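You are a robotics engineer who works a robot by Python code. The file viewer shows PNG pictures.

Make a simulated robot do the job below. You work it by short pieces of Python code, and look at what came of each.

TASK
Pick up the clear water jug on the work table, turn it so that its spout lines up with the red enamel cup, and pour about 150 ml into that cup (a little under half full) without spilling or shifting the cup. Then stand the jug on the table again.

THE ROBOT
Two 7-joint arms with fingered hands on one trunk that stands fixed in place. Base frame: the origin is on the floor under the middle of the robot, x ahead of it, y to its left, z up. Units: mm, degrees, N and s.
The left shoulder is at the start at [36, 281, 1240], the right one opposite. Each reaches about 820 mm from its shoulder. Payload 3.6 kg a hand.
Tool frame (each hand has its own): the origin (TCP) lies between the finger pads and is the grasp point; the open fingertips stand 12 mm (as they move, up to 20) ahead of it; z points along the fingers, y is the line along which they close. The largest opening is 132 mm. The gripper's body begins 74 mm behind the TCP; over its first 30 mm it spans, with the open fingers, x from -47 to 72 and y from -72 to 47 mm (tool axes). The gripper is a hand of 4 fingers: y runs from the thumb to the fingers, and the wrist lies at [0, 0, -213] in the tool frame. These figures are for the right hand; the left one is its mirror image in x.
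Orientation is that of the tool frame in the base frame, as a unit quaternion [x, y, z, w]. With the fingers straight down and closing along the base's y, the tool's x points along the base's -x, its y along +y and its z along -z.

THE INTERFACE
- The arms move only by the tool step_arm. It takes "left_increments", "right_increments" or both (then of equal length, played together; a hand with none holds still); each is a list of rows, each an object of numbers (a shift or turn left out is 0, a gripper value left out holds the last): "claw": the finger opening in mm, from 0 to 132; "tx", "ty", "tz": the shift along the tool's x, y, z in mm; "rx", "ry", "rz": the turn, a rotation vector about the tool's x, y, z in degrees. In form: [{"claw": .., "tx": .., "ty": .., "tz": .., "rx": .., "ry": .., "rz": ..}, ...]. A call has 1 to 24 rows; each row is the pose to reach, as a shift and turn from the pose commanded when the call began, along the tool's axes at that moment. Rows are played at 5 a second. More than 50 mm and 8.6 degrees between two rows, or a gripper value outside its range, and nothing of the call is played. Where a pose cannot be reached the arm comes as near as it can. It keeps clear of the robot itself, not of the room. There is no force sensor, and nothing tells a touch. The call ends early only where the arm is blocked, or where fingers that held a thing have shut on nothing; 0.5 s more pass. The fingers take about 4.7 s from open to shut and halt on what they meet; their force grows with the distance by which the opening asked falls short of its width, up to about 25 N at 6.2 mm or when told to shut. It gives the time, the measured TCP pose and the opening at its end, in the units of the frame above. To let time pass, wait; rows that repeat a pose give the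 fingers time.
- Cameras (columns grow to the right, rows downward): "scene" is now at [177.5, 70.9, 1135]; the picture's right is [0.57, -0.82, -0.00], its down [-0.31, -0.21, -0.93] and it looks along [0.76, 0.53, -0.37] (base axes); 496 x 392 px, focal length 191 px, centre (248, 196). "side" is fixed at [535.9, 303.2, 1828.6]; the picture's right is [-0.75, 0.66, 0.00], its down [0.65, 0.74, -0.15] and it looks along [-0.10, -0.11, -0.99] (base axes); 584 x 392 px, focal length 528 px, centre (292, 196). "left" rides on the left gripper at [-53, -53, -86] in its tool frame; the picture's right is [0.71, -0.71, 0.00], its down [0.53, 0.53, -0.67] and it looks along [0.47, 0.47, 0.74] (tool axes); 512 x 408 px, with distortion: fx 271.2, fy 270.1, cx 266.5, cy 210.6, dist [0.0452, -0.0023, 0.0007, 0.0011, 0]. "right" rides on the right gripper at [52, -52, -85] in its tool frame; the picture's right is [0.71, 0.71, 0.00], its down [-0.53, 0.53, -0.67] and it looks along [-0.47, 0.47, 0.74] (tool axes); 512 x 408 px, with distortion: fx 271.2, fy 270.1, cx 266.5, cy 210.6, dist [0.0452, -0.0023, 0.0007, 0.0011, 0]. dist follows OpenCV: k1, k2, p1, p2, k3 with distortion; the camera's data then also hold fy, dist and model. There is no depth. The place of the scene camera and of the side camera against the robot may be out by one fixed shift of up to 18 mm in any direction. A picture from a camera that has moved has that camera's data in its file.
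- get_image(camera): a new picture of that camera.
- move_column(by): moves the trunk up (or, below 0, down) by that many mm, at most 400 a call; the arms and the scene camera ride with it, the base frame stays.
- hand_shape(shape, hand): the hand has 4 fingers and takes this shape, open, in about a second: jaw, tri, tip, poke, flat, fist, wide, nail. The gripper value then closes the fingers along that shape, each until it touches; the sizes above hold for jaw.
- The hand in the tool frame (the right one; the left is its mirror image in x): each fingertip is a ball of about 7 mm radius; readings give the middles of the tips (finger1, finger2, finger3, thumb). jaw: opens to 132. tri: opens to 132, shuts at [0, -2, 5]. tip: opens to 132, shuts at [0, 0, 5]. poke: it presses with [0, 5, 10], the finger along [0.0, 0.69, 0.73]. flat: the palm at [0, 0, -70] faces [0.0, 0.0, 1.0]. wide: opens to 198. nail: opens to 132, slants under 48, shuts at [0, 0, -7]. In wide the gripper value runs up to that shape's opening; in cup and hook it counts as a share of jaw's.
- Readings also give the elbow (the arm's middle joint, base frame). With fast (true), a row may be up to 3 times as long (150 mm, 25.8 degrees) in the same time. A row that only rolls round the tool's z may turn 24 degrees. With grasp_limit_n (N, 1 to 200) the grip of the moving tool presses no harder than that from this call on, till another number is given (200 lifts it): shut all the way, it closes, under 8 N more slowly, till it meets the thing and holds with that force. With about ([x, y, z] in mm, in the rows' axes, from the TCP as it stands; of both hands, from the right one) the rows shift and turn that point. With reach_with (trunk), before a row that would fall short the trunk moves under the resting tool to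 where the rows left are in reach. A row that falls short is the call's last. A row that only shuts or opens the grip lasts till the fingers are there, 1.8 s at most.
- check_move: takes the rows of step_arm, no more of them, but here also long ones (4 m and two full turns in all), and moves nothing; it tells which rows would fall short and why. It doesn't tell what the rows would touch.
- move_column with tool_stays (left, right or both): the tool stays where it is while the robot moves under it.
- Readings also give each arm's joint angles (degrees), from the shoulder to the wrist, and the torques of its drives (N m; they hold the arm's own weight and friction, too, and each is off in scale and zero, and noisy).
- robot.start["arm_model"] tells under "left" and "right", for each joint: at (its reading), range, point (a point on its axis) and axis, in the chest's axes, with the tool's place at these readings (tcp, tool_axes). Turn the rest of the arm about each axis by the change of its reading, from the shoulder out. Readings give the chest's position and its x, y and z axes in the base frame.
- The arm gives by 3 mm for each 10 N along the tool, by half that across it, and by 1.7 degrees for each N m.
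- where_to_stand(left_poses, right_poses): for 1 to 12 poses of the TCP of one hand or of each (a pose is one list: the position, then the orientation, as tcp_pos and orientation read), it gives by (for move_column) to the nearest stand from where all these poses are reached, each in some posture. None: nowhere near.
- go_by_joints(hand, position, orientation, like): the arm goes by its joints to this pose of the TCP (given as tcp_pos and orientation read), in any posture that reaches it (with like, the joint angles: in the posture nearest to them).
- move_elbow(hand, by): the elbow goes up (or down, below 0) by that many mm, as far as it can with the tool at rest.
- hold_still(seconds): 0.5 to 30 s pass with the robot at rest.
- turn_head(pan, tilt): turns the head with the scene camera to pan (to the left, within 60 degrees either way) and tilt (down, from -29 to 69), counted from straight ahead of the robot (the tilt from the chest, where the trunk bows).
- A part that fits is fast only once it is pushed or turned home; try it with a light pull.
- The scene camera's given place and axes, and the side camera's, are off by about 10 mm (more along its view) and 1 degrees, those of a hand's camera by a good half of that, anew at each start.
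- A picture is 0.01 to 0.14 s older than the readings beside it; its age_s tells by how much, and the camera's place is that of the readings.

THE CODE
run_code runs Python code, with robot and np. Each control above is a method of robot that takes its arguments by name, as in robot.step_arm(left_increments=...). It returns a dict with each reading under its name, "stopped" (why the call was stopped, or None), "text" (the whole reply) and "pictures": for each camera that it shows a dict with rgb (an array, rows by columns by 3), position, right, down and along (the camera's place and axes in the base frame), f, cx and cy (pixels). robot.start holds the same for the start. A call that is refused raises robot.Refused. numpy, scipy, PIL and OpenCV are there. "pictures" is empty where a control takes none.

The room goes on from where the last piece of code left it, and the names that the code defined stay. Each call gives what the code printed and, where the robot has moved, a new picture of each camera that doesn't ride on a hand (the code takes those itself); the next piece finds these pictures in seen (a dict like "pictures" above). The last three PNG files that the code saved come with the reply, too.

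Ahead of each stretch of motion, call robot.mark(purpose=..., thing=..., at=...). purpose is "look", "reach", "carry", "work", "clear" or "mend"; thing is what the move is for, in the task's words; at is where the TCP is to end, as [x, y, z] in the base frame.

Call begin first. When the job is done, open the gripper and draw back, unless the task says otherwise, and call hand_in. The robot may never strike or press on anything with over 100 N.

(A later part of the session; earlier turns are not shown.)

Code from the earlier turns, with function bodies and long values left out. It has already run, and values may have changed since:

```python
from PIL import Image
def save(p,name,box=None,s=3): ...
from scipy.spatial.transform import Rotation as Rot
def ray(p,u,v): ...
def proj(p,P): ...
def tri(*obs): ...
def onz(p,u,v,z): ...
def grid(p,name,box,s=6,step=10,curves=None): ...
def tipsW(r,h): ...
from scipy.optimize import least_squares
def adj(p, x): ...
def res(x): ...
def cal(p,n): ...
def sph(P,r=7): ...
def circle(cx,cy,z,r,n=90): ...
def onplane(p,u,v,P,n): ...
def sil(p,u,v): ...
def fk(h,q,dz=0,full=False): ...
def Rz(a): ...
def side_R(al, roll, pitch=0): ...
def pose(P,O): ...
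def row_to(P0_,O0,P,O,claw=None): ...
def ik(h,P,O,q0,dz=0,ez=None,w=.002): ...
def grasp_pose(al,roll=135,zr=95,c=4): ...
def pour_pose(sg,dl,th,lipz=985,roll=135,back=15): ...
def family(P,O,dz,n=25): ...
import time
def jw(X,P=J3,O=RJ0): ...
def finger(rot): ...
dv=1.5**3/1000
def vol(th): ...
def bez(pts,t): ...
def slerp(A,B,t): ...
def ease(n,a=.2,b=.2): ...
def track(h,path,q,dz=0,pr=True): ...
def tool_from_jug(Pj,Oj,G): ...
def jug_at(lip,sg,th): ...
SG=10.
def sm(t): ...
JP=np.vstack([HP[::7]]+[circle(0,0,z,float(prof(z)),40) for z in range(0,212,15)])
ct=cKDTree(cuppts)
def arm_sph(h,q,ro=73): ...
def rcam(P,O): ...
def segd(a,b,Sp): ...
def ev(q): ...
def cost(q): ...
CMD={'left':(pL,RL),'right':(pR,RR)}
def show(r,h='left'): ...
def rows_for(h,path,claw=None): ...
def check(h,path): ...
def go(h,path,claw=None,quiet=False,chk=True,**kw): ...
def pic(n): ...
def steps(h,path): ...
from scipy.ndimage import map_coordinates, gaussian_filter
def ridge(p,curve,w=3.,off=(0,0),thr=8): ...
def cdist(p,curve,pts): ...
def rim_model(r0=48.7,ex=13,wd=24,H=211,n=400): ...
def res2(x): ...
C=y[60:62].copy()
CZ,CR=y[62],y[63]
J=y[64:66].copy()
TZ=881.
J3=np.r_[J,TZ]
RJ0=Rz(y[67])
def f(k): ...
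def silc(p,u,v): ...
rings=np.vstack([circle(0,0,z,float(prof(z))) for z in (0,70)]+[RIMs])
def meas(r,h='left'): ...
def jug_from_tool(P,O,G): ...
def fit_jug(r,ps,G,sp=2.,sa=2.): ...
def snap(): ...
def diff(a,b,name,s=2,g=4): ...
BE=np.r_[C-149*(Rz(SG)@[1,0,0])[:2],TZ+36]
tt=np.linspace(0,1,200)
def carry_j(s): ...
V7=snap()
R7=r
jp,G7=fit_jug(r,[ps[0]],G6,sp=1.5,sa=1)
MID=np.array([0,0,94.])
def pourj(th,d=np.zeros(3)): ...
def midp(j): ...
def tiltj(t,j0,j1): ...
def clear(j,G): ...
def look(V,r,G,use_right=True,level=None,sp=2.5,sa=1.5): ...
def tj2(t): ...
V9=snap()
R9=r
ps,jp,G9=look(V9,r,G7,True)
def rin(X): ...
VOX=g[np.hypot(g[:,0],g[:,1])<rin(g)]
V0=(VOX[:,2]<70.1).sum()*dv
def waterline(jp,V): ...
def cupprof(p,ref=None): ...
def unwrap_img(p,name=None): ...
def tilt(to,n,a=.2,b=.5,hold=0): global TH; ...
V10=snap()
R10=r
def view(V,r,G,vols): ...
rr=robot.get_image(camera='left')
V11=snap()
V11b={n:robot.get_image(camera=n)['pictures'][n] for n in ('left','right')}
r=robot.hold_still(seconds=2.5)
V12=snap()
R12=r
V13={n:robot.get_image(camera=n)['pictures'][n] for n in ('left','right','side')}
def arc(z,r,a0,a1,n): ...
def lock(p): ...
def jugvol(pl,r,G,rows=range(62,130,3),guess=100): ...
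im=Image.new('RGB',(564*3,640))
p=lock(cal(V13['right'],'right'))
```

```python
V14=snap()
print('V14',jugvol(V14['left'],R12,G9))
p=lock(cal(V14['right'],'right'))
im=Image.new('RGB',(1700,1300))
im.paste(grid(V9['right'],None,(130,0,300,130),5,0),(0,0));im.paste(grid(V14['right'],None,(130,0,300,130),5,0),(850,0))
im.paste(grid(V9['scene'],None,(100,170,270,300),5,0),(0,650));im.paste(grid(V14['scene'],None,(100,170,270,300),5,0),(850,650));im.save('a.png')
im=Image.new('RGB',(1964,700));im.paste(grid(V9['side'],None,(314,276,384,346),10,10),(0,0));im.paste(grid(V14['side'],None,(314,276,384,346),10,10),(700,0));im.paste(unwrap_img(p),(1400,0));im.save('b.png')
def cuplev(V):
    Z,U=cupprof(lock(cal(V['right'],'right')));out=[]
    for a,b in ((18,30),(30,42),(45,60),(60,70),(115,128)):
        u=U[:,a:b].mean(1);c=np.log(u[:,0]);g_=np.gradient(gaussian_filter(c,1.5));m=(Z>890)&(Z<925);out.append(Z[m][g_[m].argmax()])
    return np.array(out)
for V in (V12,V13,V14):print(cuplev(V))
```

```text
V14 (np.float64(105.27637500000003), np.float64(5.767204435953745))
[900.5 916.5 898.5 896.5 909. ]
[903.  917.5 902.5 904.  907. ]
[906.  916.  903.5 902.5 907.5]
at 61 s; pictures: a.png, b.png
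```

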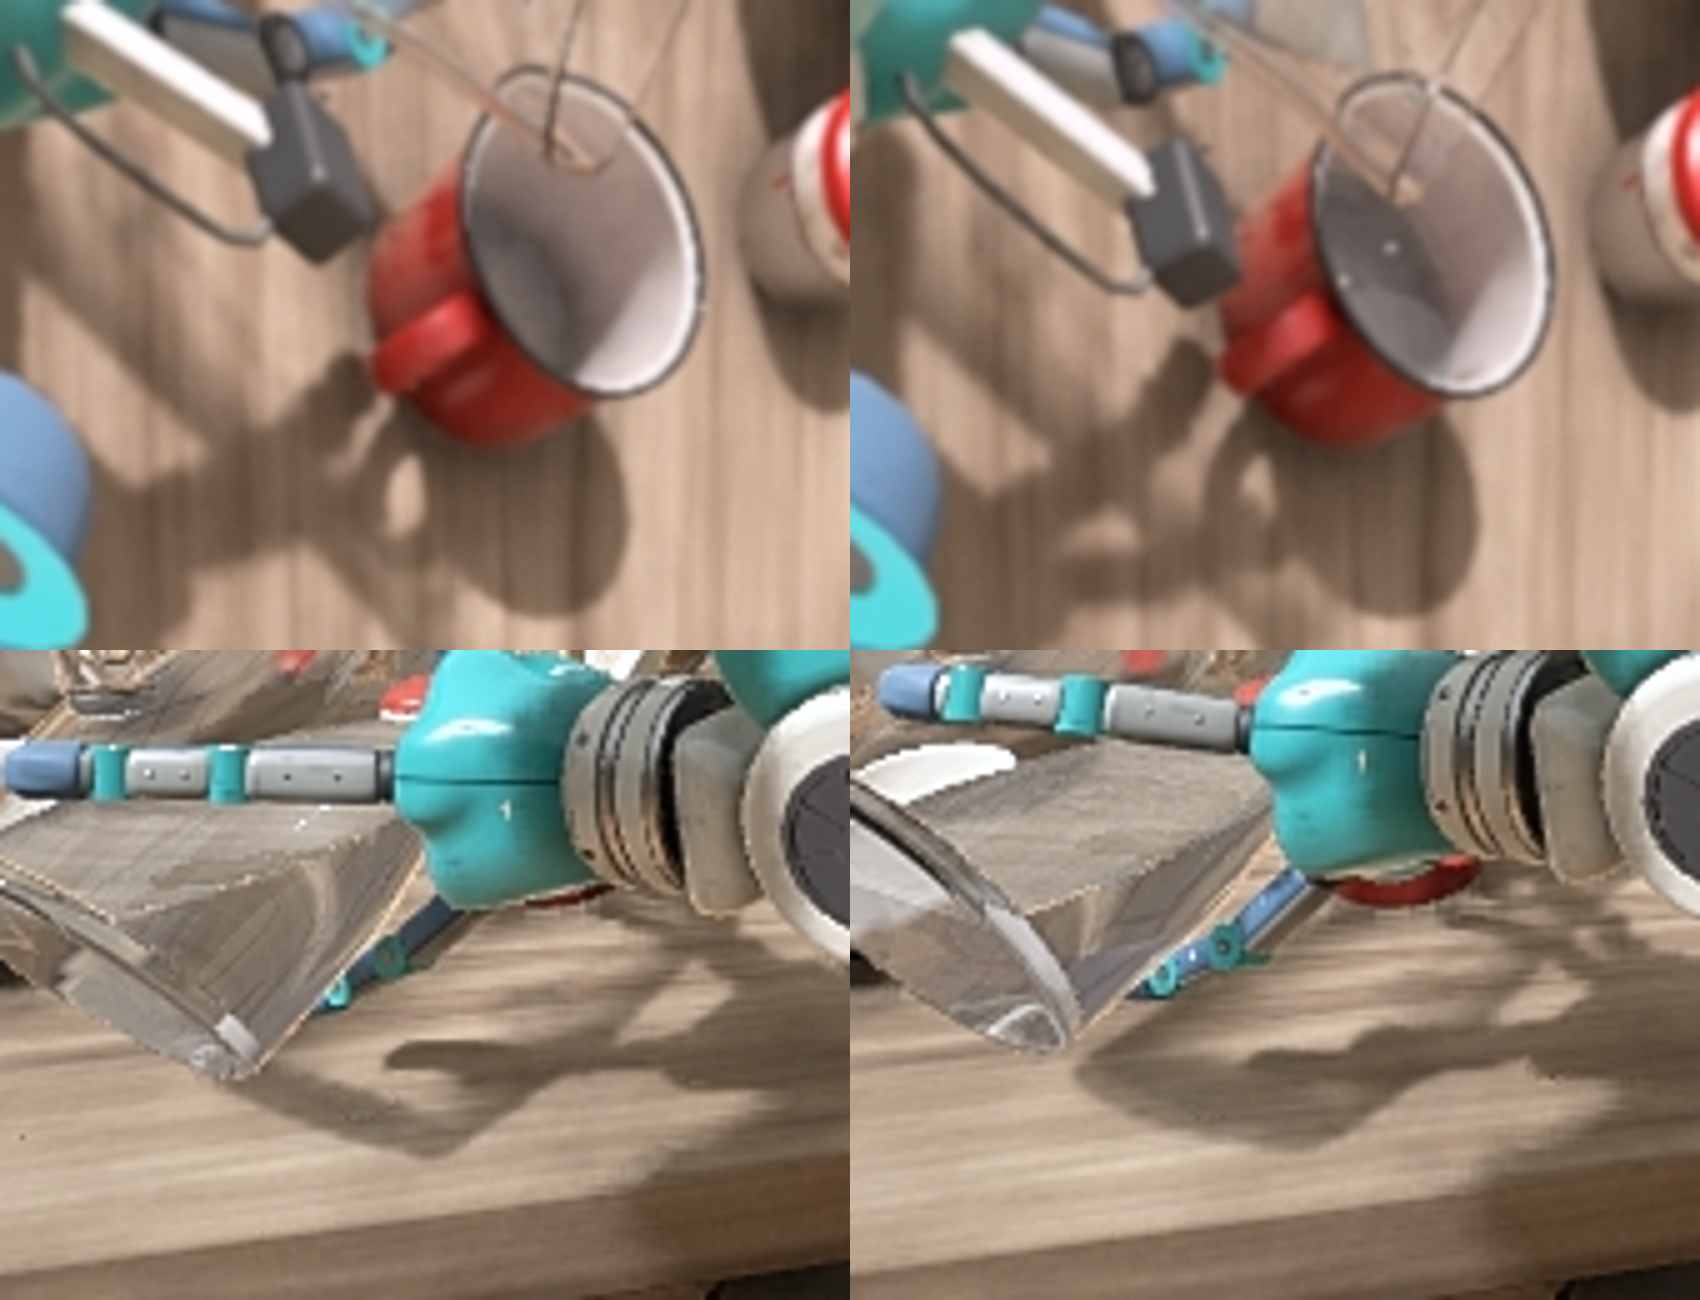

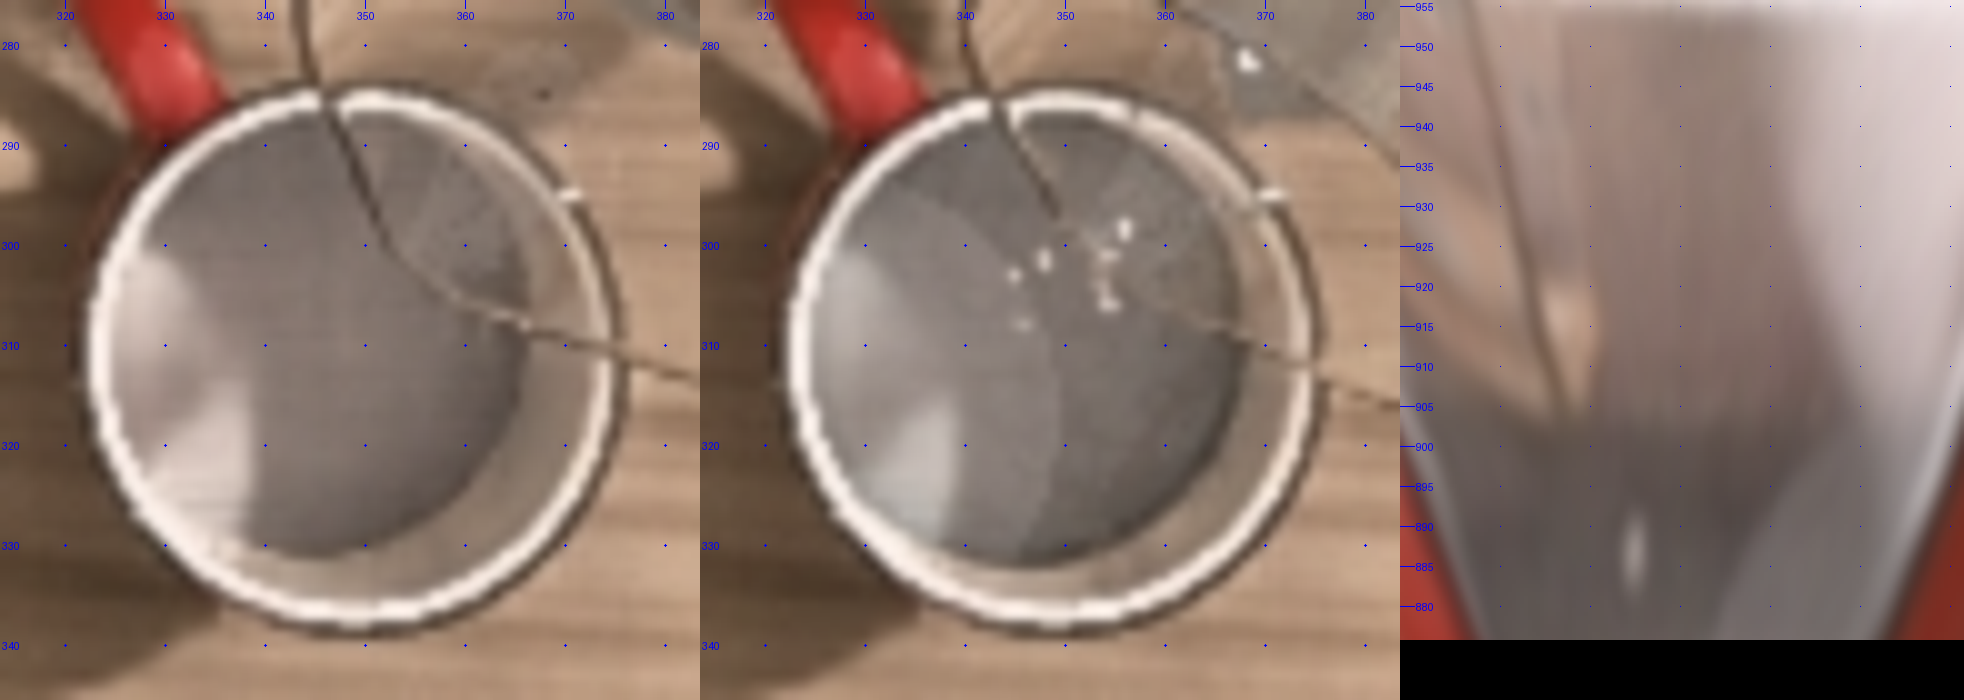

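```python
from scipy.interpolate import interp1d
# light-weight gauge: image column of the waterline against the white bowl
rpred=dict(R12);Pn,On=tool_from_jug(*pourj(73.7),G7)
def gauge_tab(pl,r):
    p=cal(pl,'left');jp=jug_from_tool(*meas(r),G9);return p,jp,np.sort(jw(VOX[::4],*jp)[:,2])
def gauge(pl,tab):
    p,jp,zs=tab;I=gaussian_filter(pl['rgb'].astype(float).mean(2),.8);out=[]
    for v in range(68,128,5):
        u=np.interp(v,[60,130],[316,278])+np.arange(-10,16,.1);g_=map_coordinates(I,[v+0*u,u-1],order=1)-map_coordinates(I,[v+0*u,u+1],order=1);w=np.clip(g_-.6*g_.max(),0,None);u=(u*w).sum()/w.sum()
        o,d=ray(p,u,v);X=o+d*np.arange(90,260,.1)[:,None];Y=(X-jp[0])@jp[1];ins=np.hypot(Y[:,0],Y[:,1])<rin(Y)
        out.append(V0-np.searchsorted(zs,X[ins][-1,2])*dv*4)
    return np.median(out)
base=gauge(V14['left'],gauge_tab(V14['left'],R12));print('base',base);assert 90<base<120
r=tilt(73.7,7,.3,.3);R15=r;tab=None
try:
    for i in range(14):
        pl=robot.get_image(camera='left')['pictures']['left'];tab=tab or gauge_tab(pl,r);v=gauge(pl,tab)-base;print(i,round(v,1))
        if v>=38:break
        time.sleep(.25)
finally:
    r=tilt(63,7,.25,.4)
V16=snap();R16=r
print(jugvol(V16['left'],r,G9,range(88,140,3),130),cuplev(V16))
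ps,jp=view(V16,r,G9,[150])
```

```text
base 104.52375000000006
t 65.9 stopped None [362.5, 368.2, 1001.1] w 140.7 q [100.9, 23.8, -138.6, 99.2, -78.7, 106.7, 62.3] el [352.6, 277.4, 1294.4] chest [4.4, 0.9, 1232.1]
 err [ 0.5 -0.3 -0.5] [0.01, -0.18, 0.19] tips [[-79.8, -0.6, 1.4], [-0.4, 85.9, -2.9], [77.8, 0.0, 1.6], [0.0, -69.0, 3.7]] tq [17.78, 5.72, 1.04, -0.61, 0.21, 3.43, -0.19]
0 4.9
1 24.3
2 19.1
3 20.3
4 24.2
5 24.3
6 24.5
7 30.5
8 39.1
t 71.7 stopped None [359.2, 367.4, 993.6] w 148.2 q [100.2, 22.4, -139.5, 99.7, -79.3, 105.5, 74.1] el [352.2, 274.9, 1289.3] chest [4.2, 1.0, 1232.1]
 err [-0.4 -0.7  1.3] [-0.11, -0.08, 0.08] tips [[-79.8, -0.6, 1.4], [-0.4, 85.9, -2.9], [77.8, 0.0, 1.6], [0.0, -69.0, 3.7]] tq [18.19, 5.17, 0.75, -0.34, 0.28, 3.38, -0.23]
(np.float64(93.02006250000005), np.float64(26.066559736641626)) [914.5 915.5 914.  914.  914.5]
at 72 s; pictures: scene, side, a.png, c.png
```

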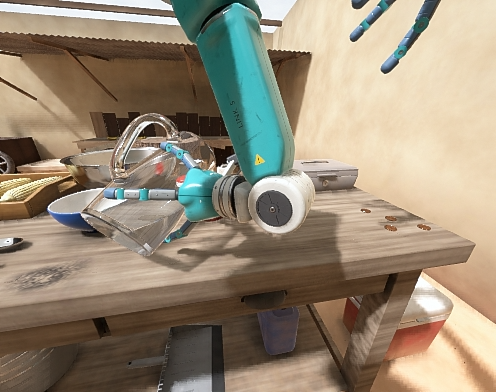

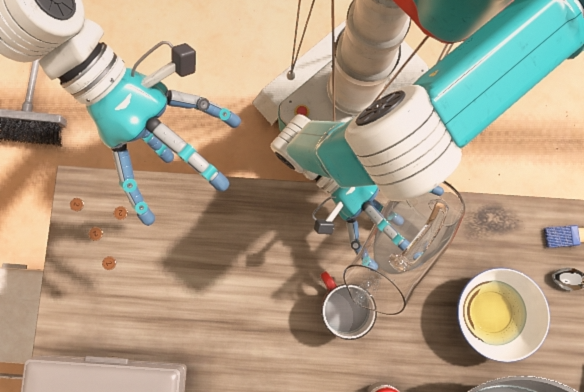

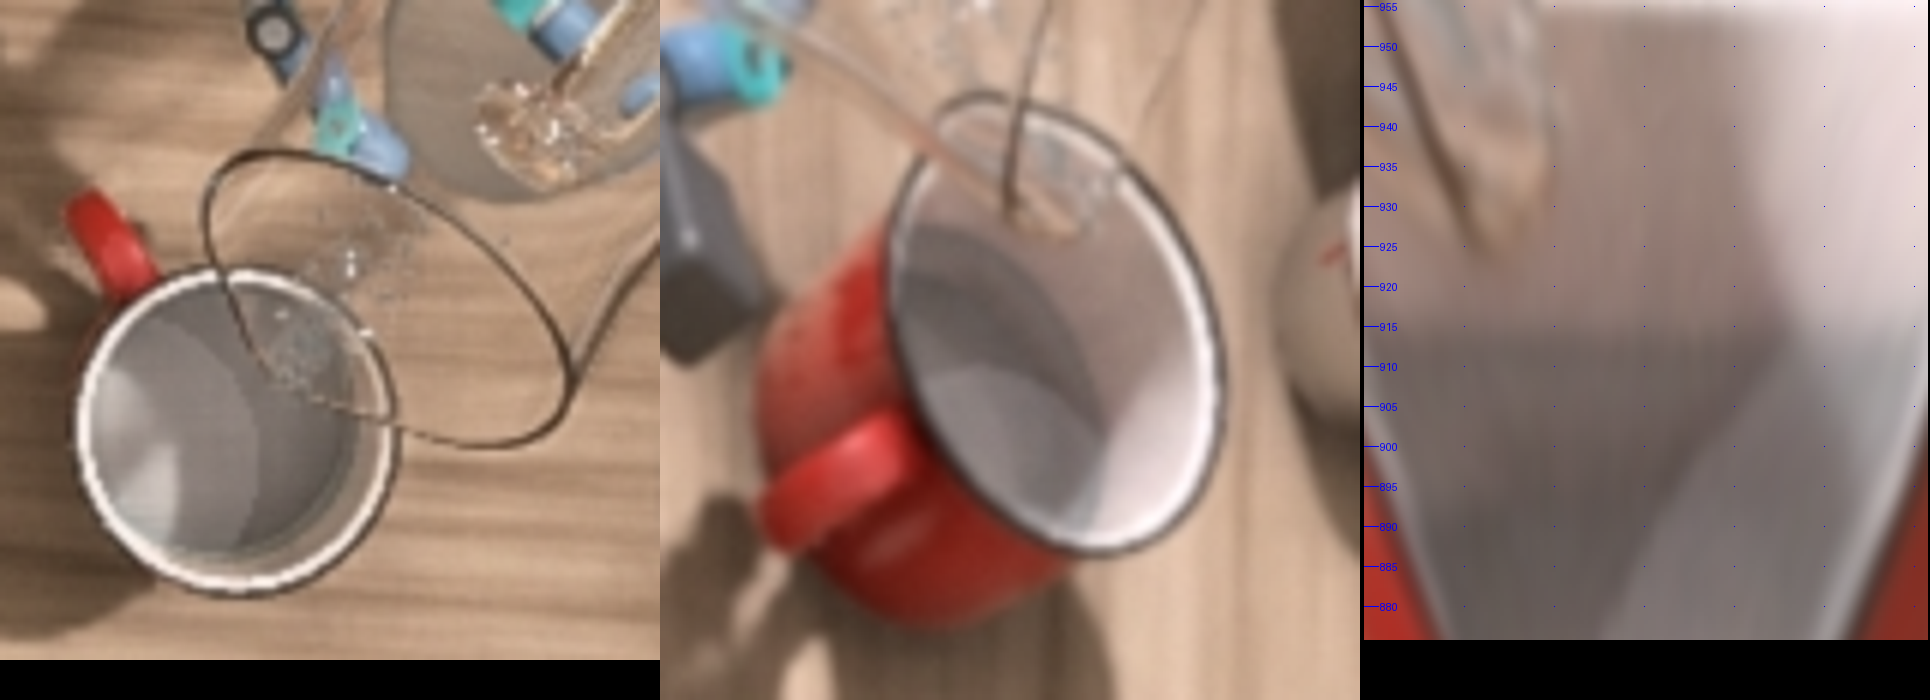

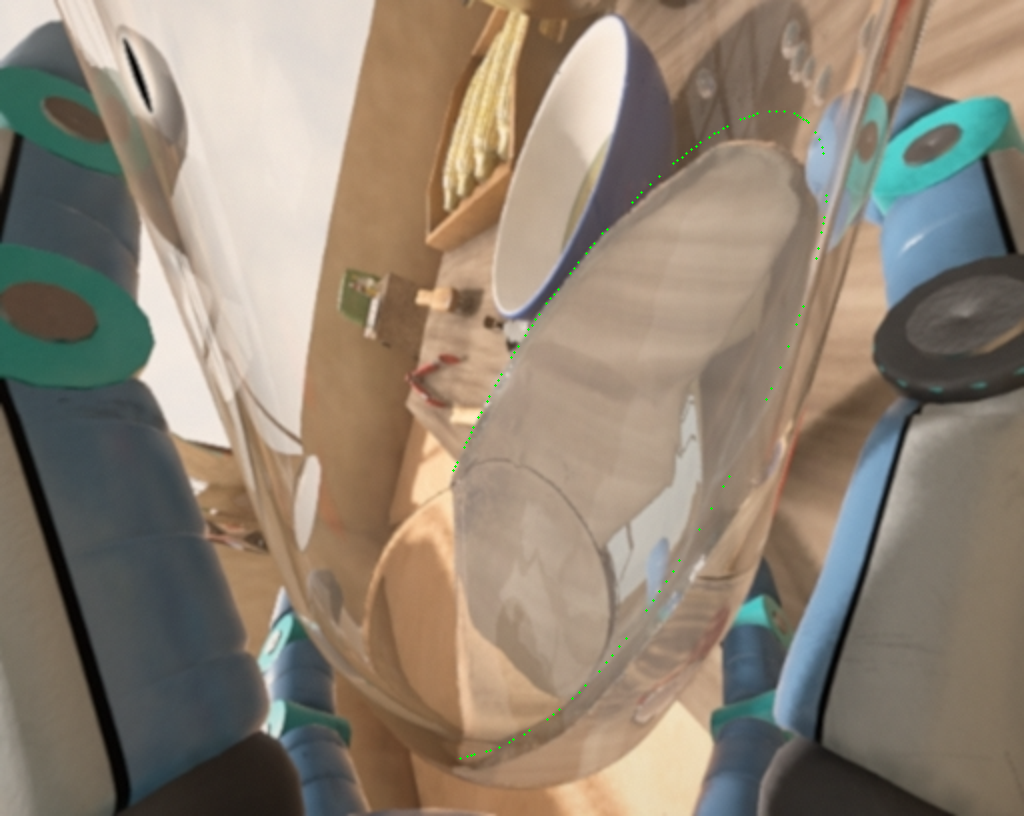

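```python
Vq=snap();print(cuplev(Vq))
jp,G16=fit_jug(r,[cal(Vq['side'],'side'),lock(cal(Vq['right'],'right'))],G9)
j0=jug_from_tool(*CMD['left'],G7);j1=(BE+[-2,-8,2],Rz(SG))
def tj3(t):
    O=slerp(j0[1],j1[1],t);m=midp(j0)*(1-t)+midp(j1)*t+[0,0,13*4*t*(1-t)];return m-O@MID,O
tj=[tj3(t) for t in ease(15,.3,.4)];tp=[tool_from_jug(*j,G7) for j in tj]
print([clear(j,G7) for j in tj[::2]],steps('left',tp))
robot.mark(purpose='carry',thing='clear water jug',at=tool_from_jug(J3,RJ0,G7)[0].tolist())
r=go('left',tp);V17=snap();R17=r
ps,jp,G17=look(V17,r,G7,False,sp=2,sa=1)
```

```text
[913.  915.5 914.  914.  915. ]
delta [-0.9 -0.5 -1.5  0.1 -0.5 -0.3] n [62, 17] rms 0.41 lip [484.4 400.7 991.7] base [271.7 365.2 952.6] axis [0.88, 0.149, 0.452] tilt 63.14 side lean -0.42
code26:17: RuntimeWarning: invalid value encountered in arccos
  return round(np.degrees(np.arccos(j[1][2,2]))),round(X[:,2].min()-TZ),round(F[:,2].min()-8-TZ),round(ct.query(X)[0].min()),round(ct.query(F)[0].min()-8)
Traceback (most recent call last):
  File "code36", line 8, in <module>
    print([clear(j,G7) for j in tj[::2]],steps('left',tp))
           ~~~~~^^^^^^
  File "code26", line 17, in clear
    return round(np.degrees(np.arccos(j[1][2,2]))),round(X[:,2].min()-TZ),round(F[:,2].min()-8-TZ),round(ct.query(X)[0].min()),round(ct.query(F)[0].min()-8)
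           ~~~~~^^^^^^^^^^^^^^^^^^^^^^^^^^^^^^^^^^
ValueError: cannot convert float NaN to integer
at 76 s; pictures: none, as the robot has not moved
```

```python
cl=[clear(j,G7) for j in tj[:-1:2]];print(cl,steps('left',tp));assert min(min(c[1:]) for c in cl)>18
robot.mark(purpose='carry',thing='clear water jug',at=tool_from_jug(J3,RJ0,G7)[0].tolist())
r=go('left',tp);V17=snap();R17=r
ps,jp,G17=look(V17,r,G7,False,sp=2,sa=1)
```

```text
[(62, 23, 28, 33, 29), (57, 23, 32, 43, 35), (45, 25, 40, 58, 53), (32, 27, 48, 64, 73), (19, 31, 56, 62, 65), (9, 35, 63, 56, 53), (2, 37, 64, 51, 47)] (np.float64(5.027681851067856), np.float64(6.443181818181834))
t 79.7 stopped None [354.7, 357.7, 1014.4] w 148.3 q [104.3, 15.6, -144.3, 103.5, -77.4, 105.0, 138.4] el [352.1, 236.1, 1297.7] chest [4.2, 0.9, 1232.1]
 err [-1.2 -2.   1.1] [-0.04, 0.11, 0.0] tips [[-80.4, -0.2, 0.3], [-0.3, 87.1, -4.0], [77.8, 0.0, 1.6], [0.4, -68.1, 3.8]] tq [17.84, 5.68, -0.01, 0.22, 0.34, 3.3, -0.23]
delta [ 0.9  0.7 -0.9  1.   0.1 -1.1] n [70] rms 0.28 lip [ 412.6  379.1 1128.9] base [349.4 372.6 919.1] axis [0.006, -0.015, 1.0] tilt 0.95 side lean 0.92
at 80 s; pictures: scene, side, a.png, b.png, c.png
```

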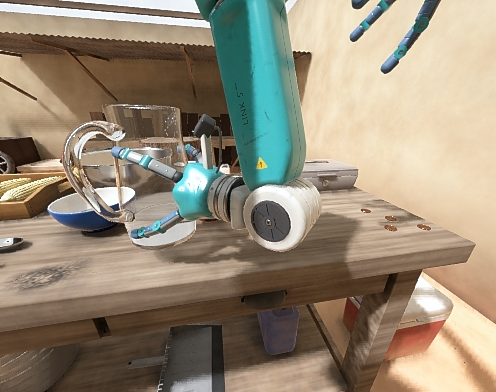

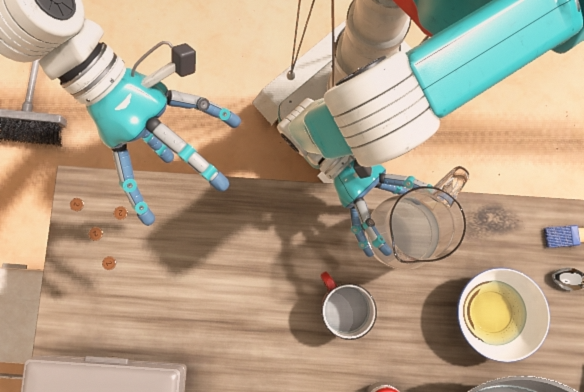

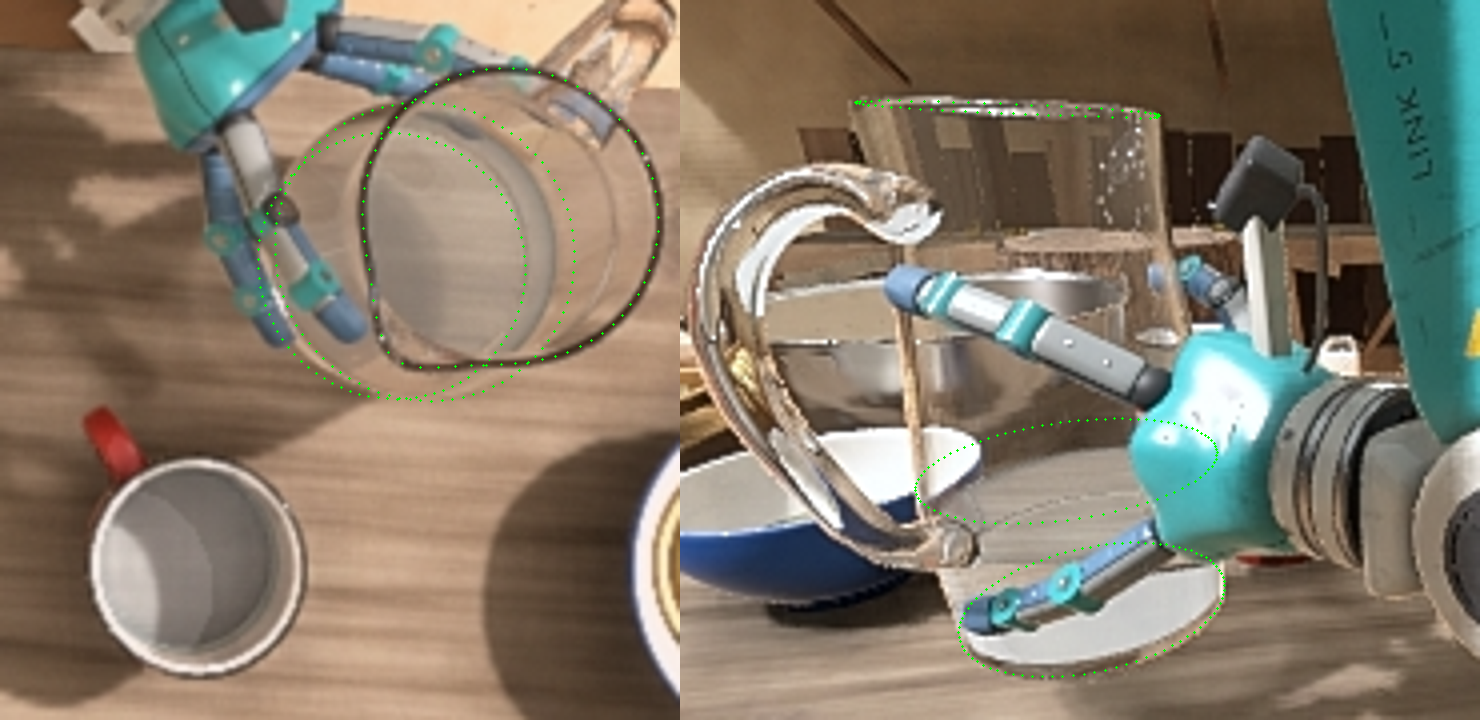

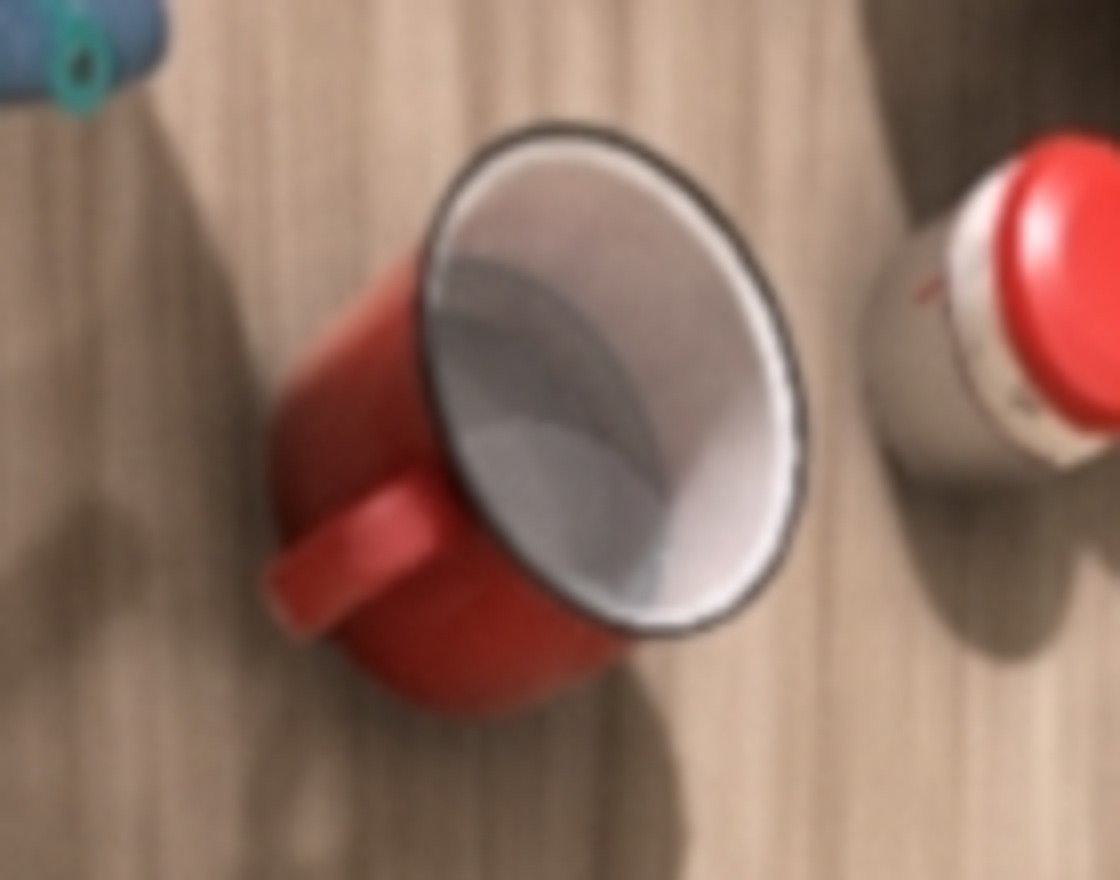

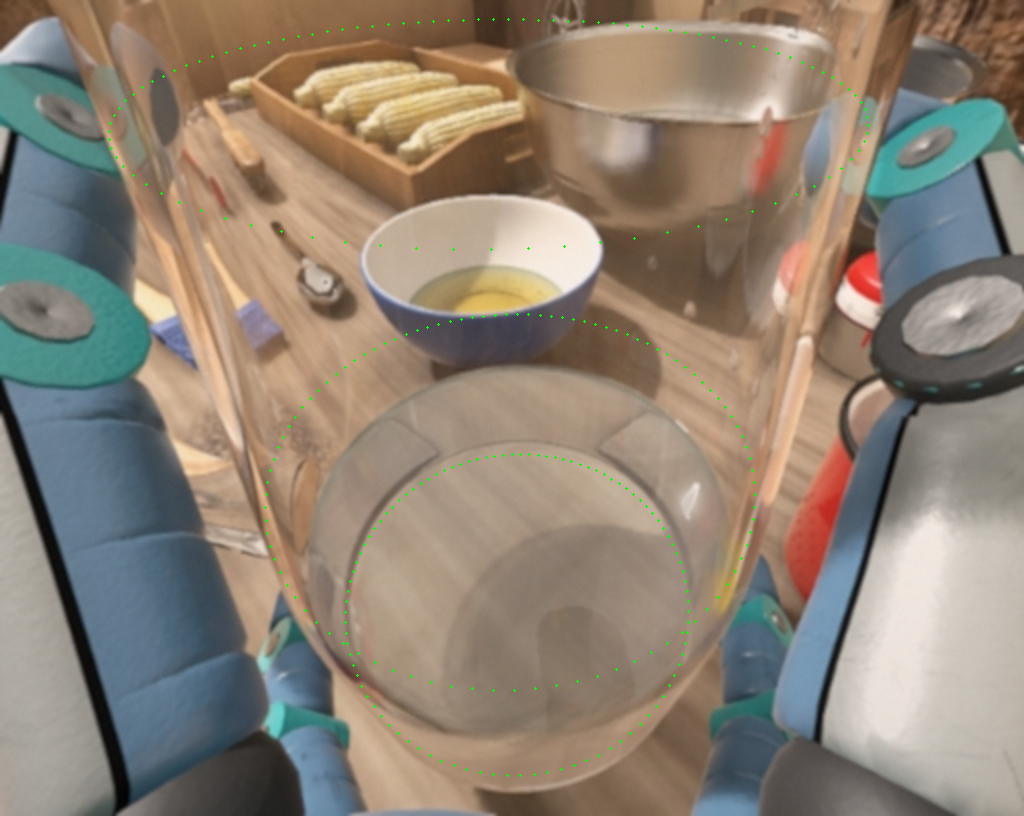

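```python
V17b=snap()
def levelfit(pl,r,pts,rad):
    p=cal(pl,'left');P=meas(r)[0];pts=(np.array(pts)+.5)/2-.5
    v=least_squares(lambda v:cdist(p,circle(*v,rad,600),pts),P+[-3,13,-30]).x
    I=gaussian_filter(p['rgb'].astype(float),(.7,.7,0));I=I[...,0]/I[...,1]
    for it in range(2):
        q=proj(p,circle(*v,rad,150));c=q.mean(0);ob=[]
        for a in q:
            n=(a-c)/np.linalg.norm(a-c);s=np.arange(-4,4,.1);f=lambda s:map_coordinates(I,(a+s[:,None]*n)[:,::-1].T,order=1);g_=f(s+1)-f(s-1);ob.append(a+s[g_.argmax()]*n)
        o=least_squares(lambda v:cdist(p,circle(*v,rad,600),np.array(ob)),v,loss='cauchy');v=o.x
    return v-P,p,v
a,pa,va=levelfit(V7['left'],R7,[(515,340),(510,693),(285,525),(740,525)],56.0)
b,pb,vb=levelfit(V17b['left'],R17,[(522,365),(522,737),(308,560),(729,560)],56.4)
print(a,b,'drop',a[2]-b[2],'ml',(a[2]-b[2])*np.pi*56.3**2/1000,cuplev(V17b))
im=Image.new('RGB',(1680,780));im.paste(grid(pa,None,(120,148,400,408),3,0,[circle(*va,56,50)]),(0,0));im.paste(grid(pb,None,(120,148,400,408),3,0,[circle(*vb,56.4,50)]),(840,0));im.save('a.png')
```

```text
[ -5.5   8.5 -23.7] [ -2.7   8.8 -40. ] drop 16.32146566622771 ml 162.52711195314347 [913.  916.  914.5 914.  914.5]
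at 80 s; pictures: a.png
```

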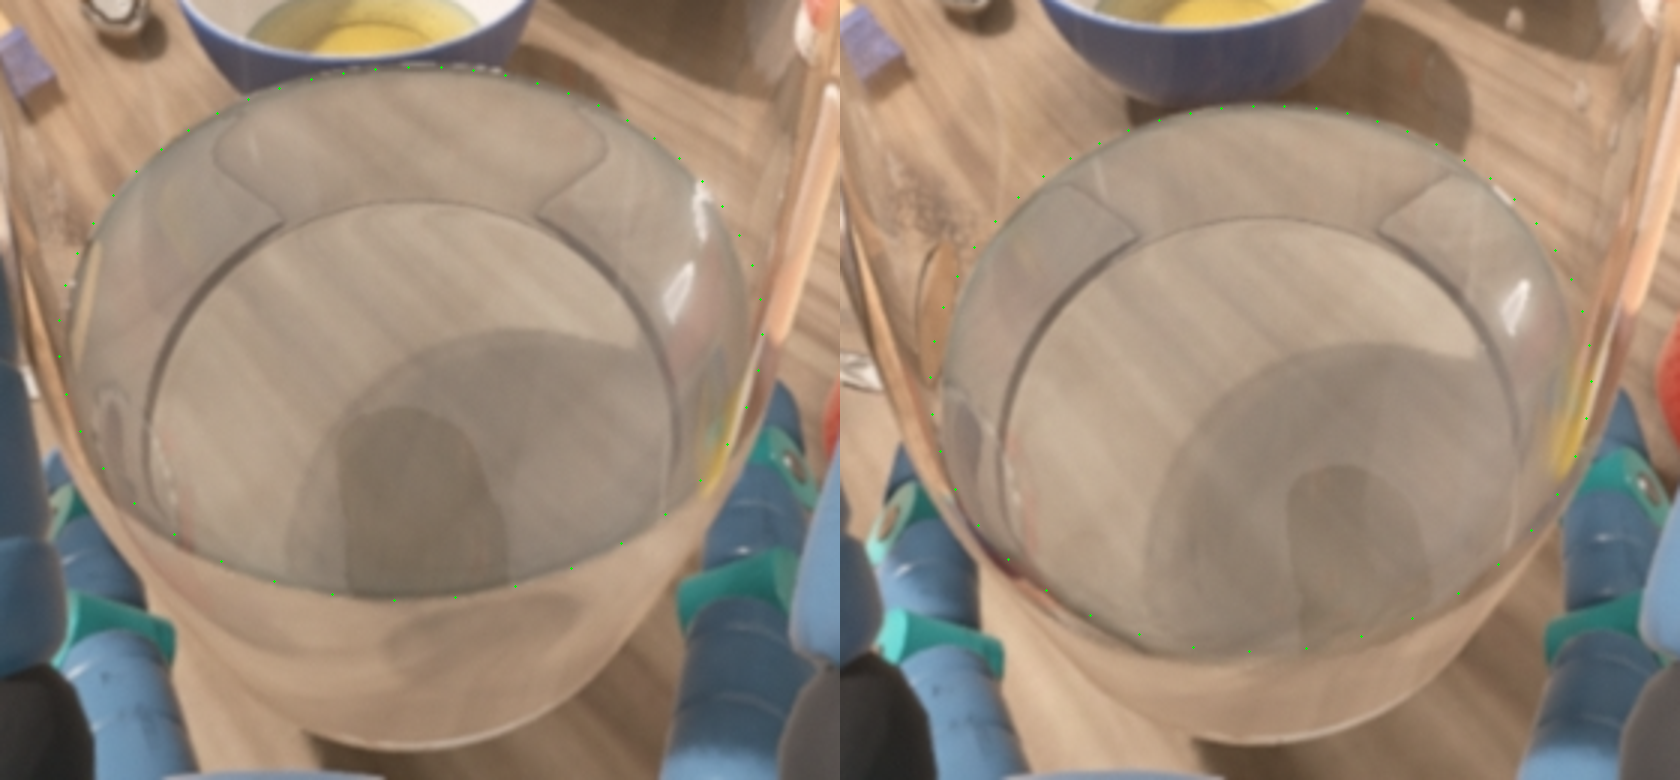

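```python
j0=jug_from_tool(*CMD['left'],G17)
ctrl=[j0[0][:2],[372,185],[540,190],J]
xy=np.array([bez(ctrl,t) for t in tt]);al_=np.r_[0,np.cumsum(np.linalg.norm(np.diff(xy,axis=0),axis=1))]
def back_j(s):
    t=np.interp(s*al_[-1],al_,tt)
    return np.r_[bez(ctrl,t),j0[0][2]+(TZ+13-j0[0][2])*np.clip((s-.7)/.3,0,1)**2],slerp(j0[1],RJ0,sm(t/.72))
cj=[back_j(s) for s in ease(24,.25,.3)];cp=[tool_from_jug(*j,G17) for j in cj]
m=min(ct.query(jw(JP,*j))[0].min() for j in cj);print(steps('left',cp),m);assert m>35
robot.mark(purpose='carry',thing='clear water jug',at=tool_from_jug(J3,RJ0,G17)[0].tolist())
r=go('left',cp);V18=snap();R18=r
ps=[cal(V18['side'],'side'),lock(cal(V18['right'],'right')),cal(V18['scene'],'scene'),cal(V18['left'],'left')]
jp,G18=fit_jug(r,ps[:2],G17)
grid(ps[1],'a.png',(140,0,380,300),4,0,[jw(rings,*jp)]);grid(ps[2],'b.png',(240,110,400,250),6,0,[jw(rings,*jp)]);grid(ps[3],'c.png',(0,0,512,408),2,0,[jw(rings,*jp)])
```

```text
(np.float64(24.14673016566218), np.float64(6.226618802058314)) 49.141567515562436
t 85.5 stopped None [666.0, 231.9, 990.5] w 140.9 q [86.9, 7.1, -131.0, 49.2, -137.3, 87.8, 89.5] el [342.7, 213.8, 1196.1] chest [5.6, 0.5, 1233.4]
 err [0.4 0.2 1. ] [0.08, 0.4, 0.08] tips [[-80.4, -0.2, 0.3], [-0.3, 87.1, -4.0], [77.8, 0.0, 1.6], [-0.2, -68.0, 4.9]] tq [24.07, 7.52, 1.34, -6.0, -2.29, 2.35, -0.18]
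delta [-0.7 -2.1  0.9 -0.1  0.5  0. ] n [68, 66] rms 0.38 lip [ 722.1  204.8 1105. ] base [669.3 243.7 895.9] axis [0.015, -0.004, 1.0] tilt 0.89 side lean -0.33
at 85 s; pictures: scene, side, a.png, b.png, c.png
```

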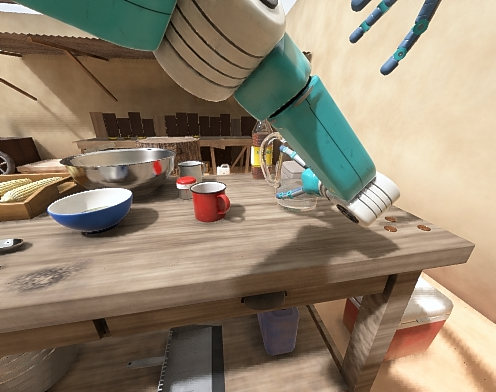

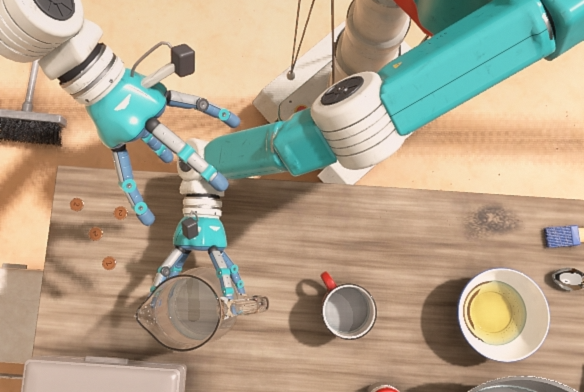

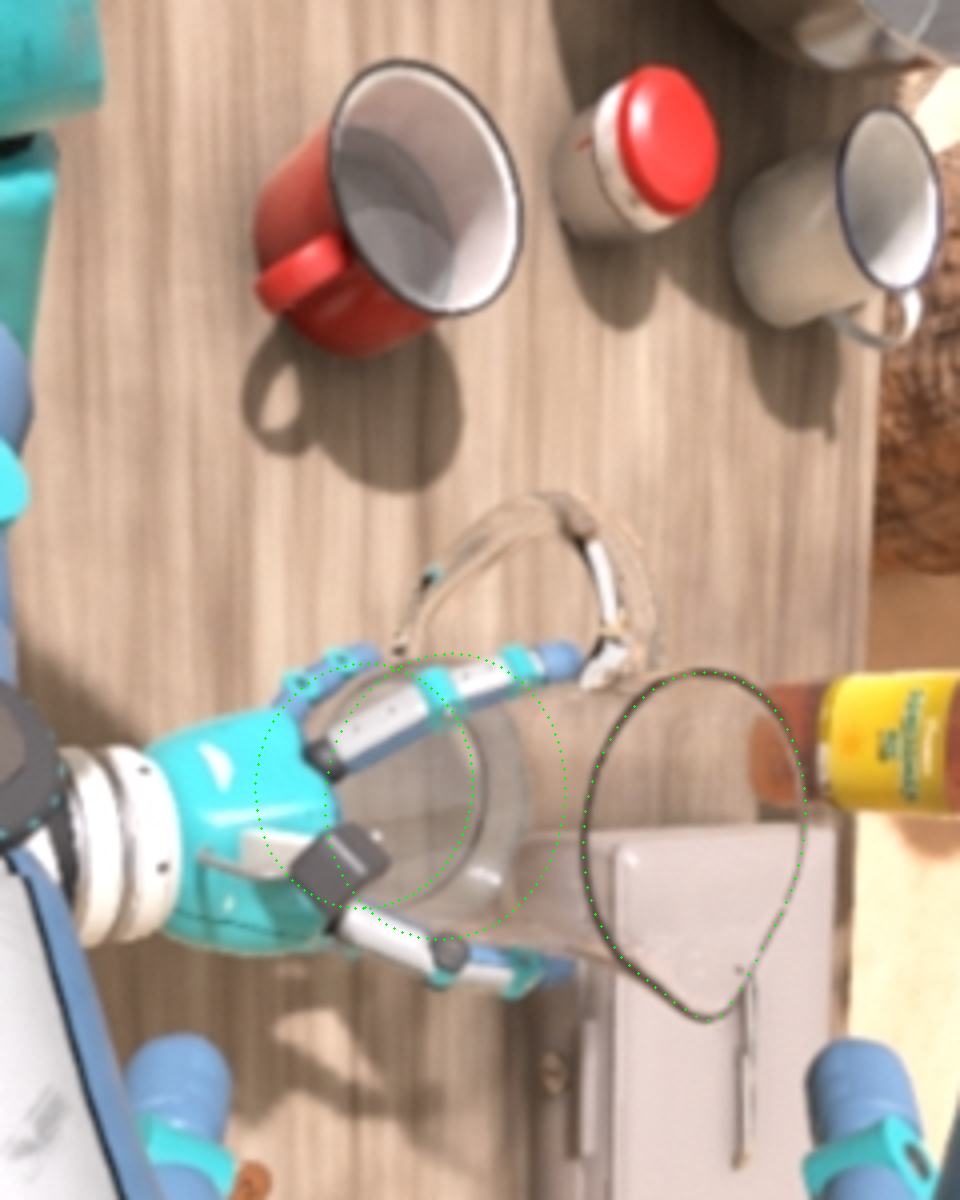

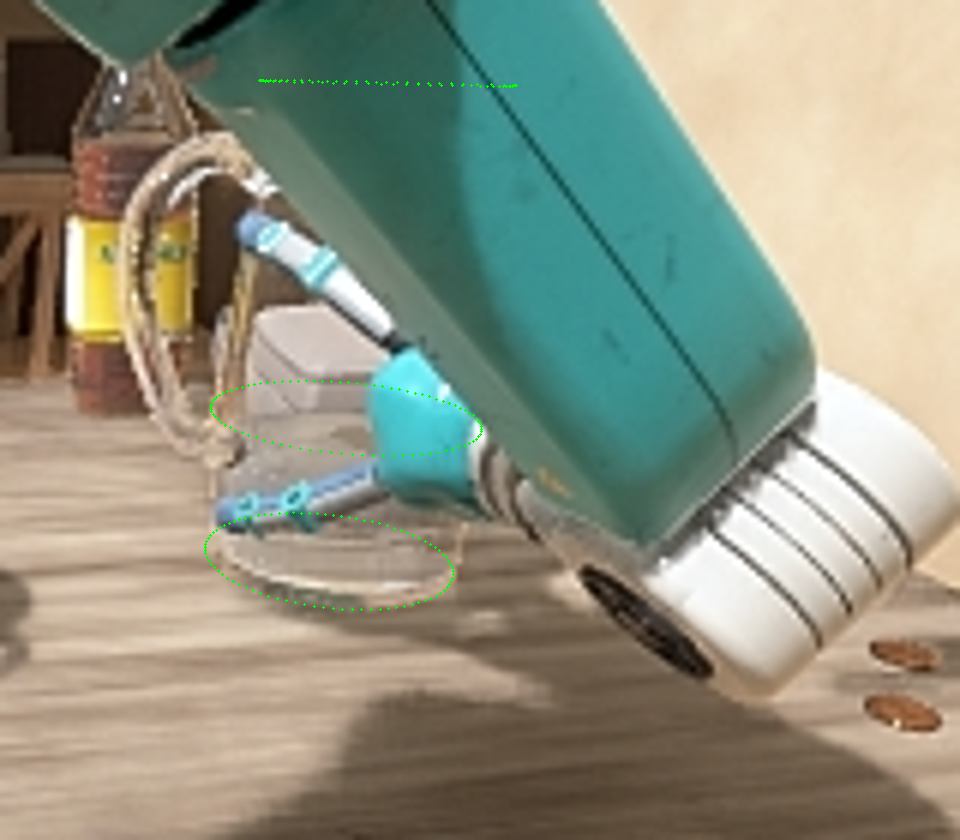

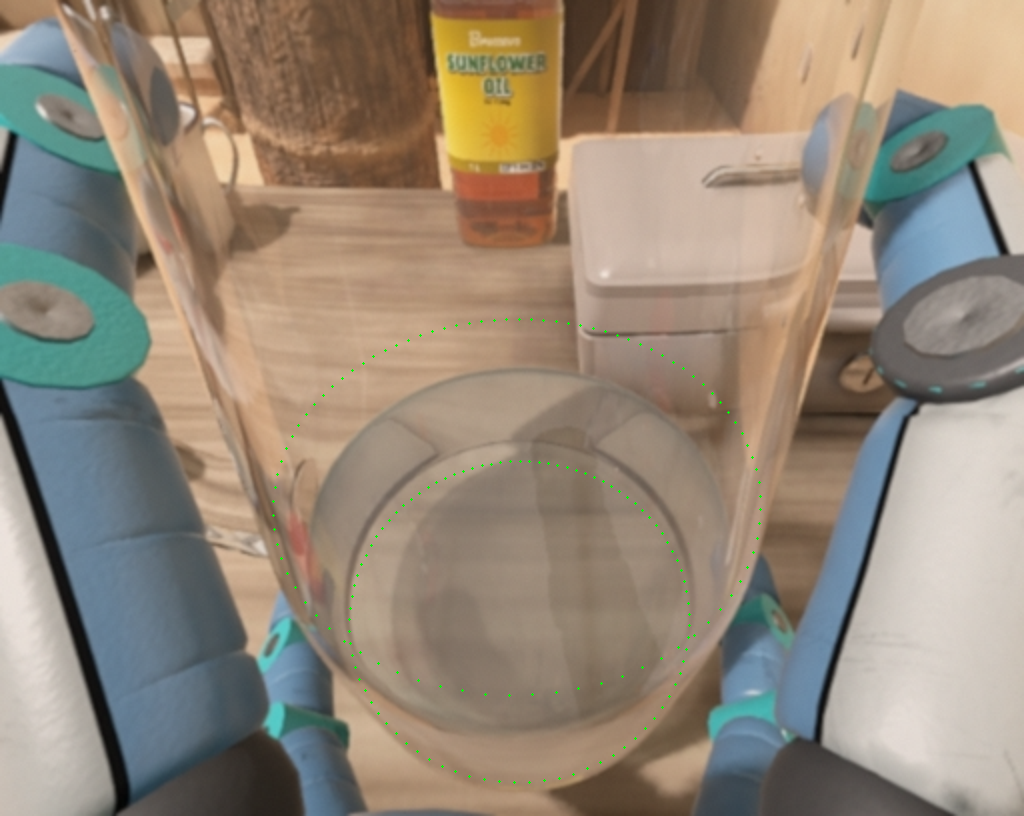

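```python
Pc,Oc=CMD['left'];rv=np.cross(jp[1][:,2],[0,0,1])*.8
path=[(Pc+np.array([0,0,-16.5])*t,Rot.from_rotvec(rv*min(1,1.5*t)).as_matrix()@Oc) for t in ease(8,.25,.65)]
r=go('left',path);V19=snap()
ps=[cal(V19['side'],'side'),lock(cal(V19['right'],'right'))]
jp,G19=fit_jug(r,ps,G18);save(V19['left'],'c.png',s=2)
```

```text
t 87.4 stopped None [666.3, 230.7, 976.4] w 141.0 q [83.8, 4.9, -131.7, 44.1, -138.4, 86.8, 89.7] el [337.1, 208.5, 1174.3] chest [5.3, 0.3, 1233.4]
 err [ 0.7 -1.   3.4] [0.36, 0.03, -0.02] tips [[-80.4, -0.2, 0.3], [-0.3, 87.1, -4.0], [77.8, 0.0, 1.6], [-0.1, -68.5, 4.4]] tq [21.38, 6.74, 1.12, -4.65, -1.48, 1.69, -0.03]
delta [-0.8 -0.1 -0.7 -0.2  0.1  0.4] n [69, 65] rms 0.27 lip [ 720.1  204.3 1091.1] base [670.4 242.9 881.2] axis [-0.001, -0.004, 1.0] tilt 0.23 side lean 0.21
at 87 s; pictures: scene, side, c.png
```

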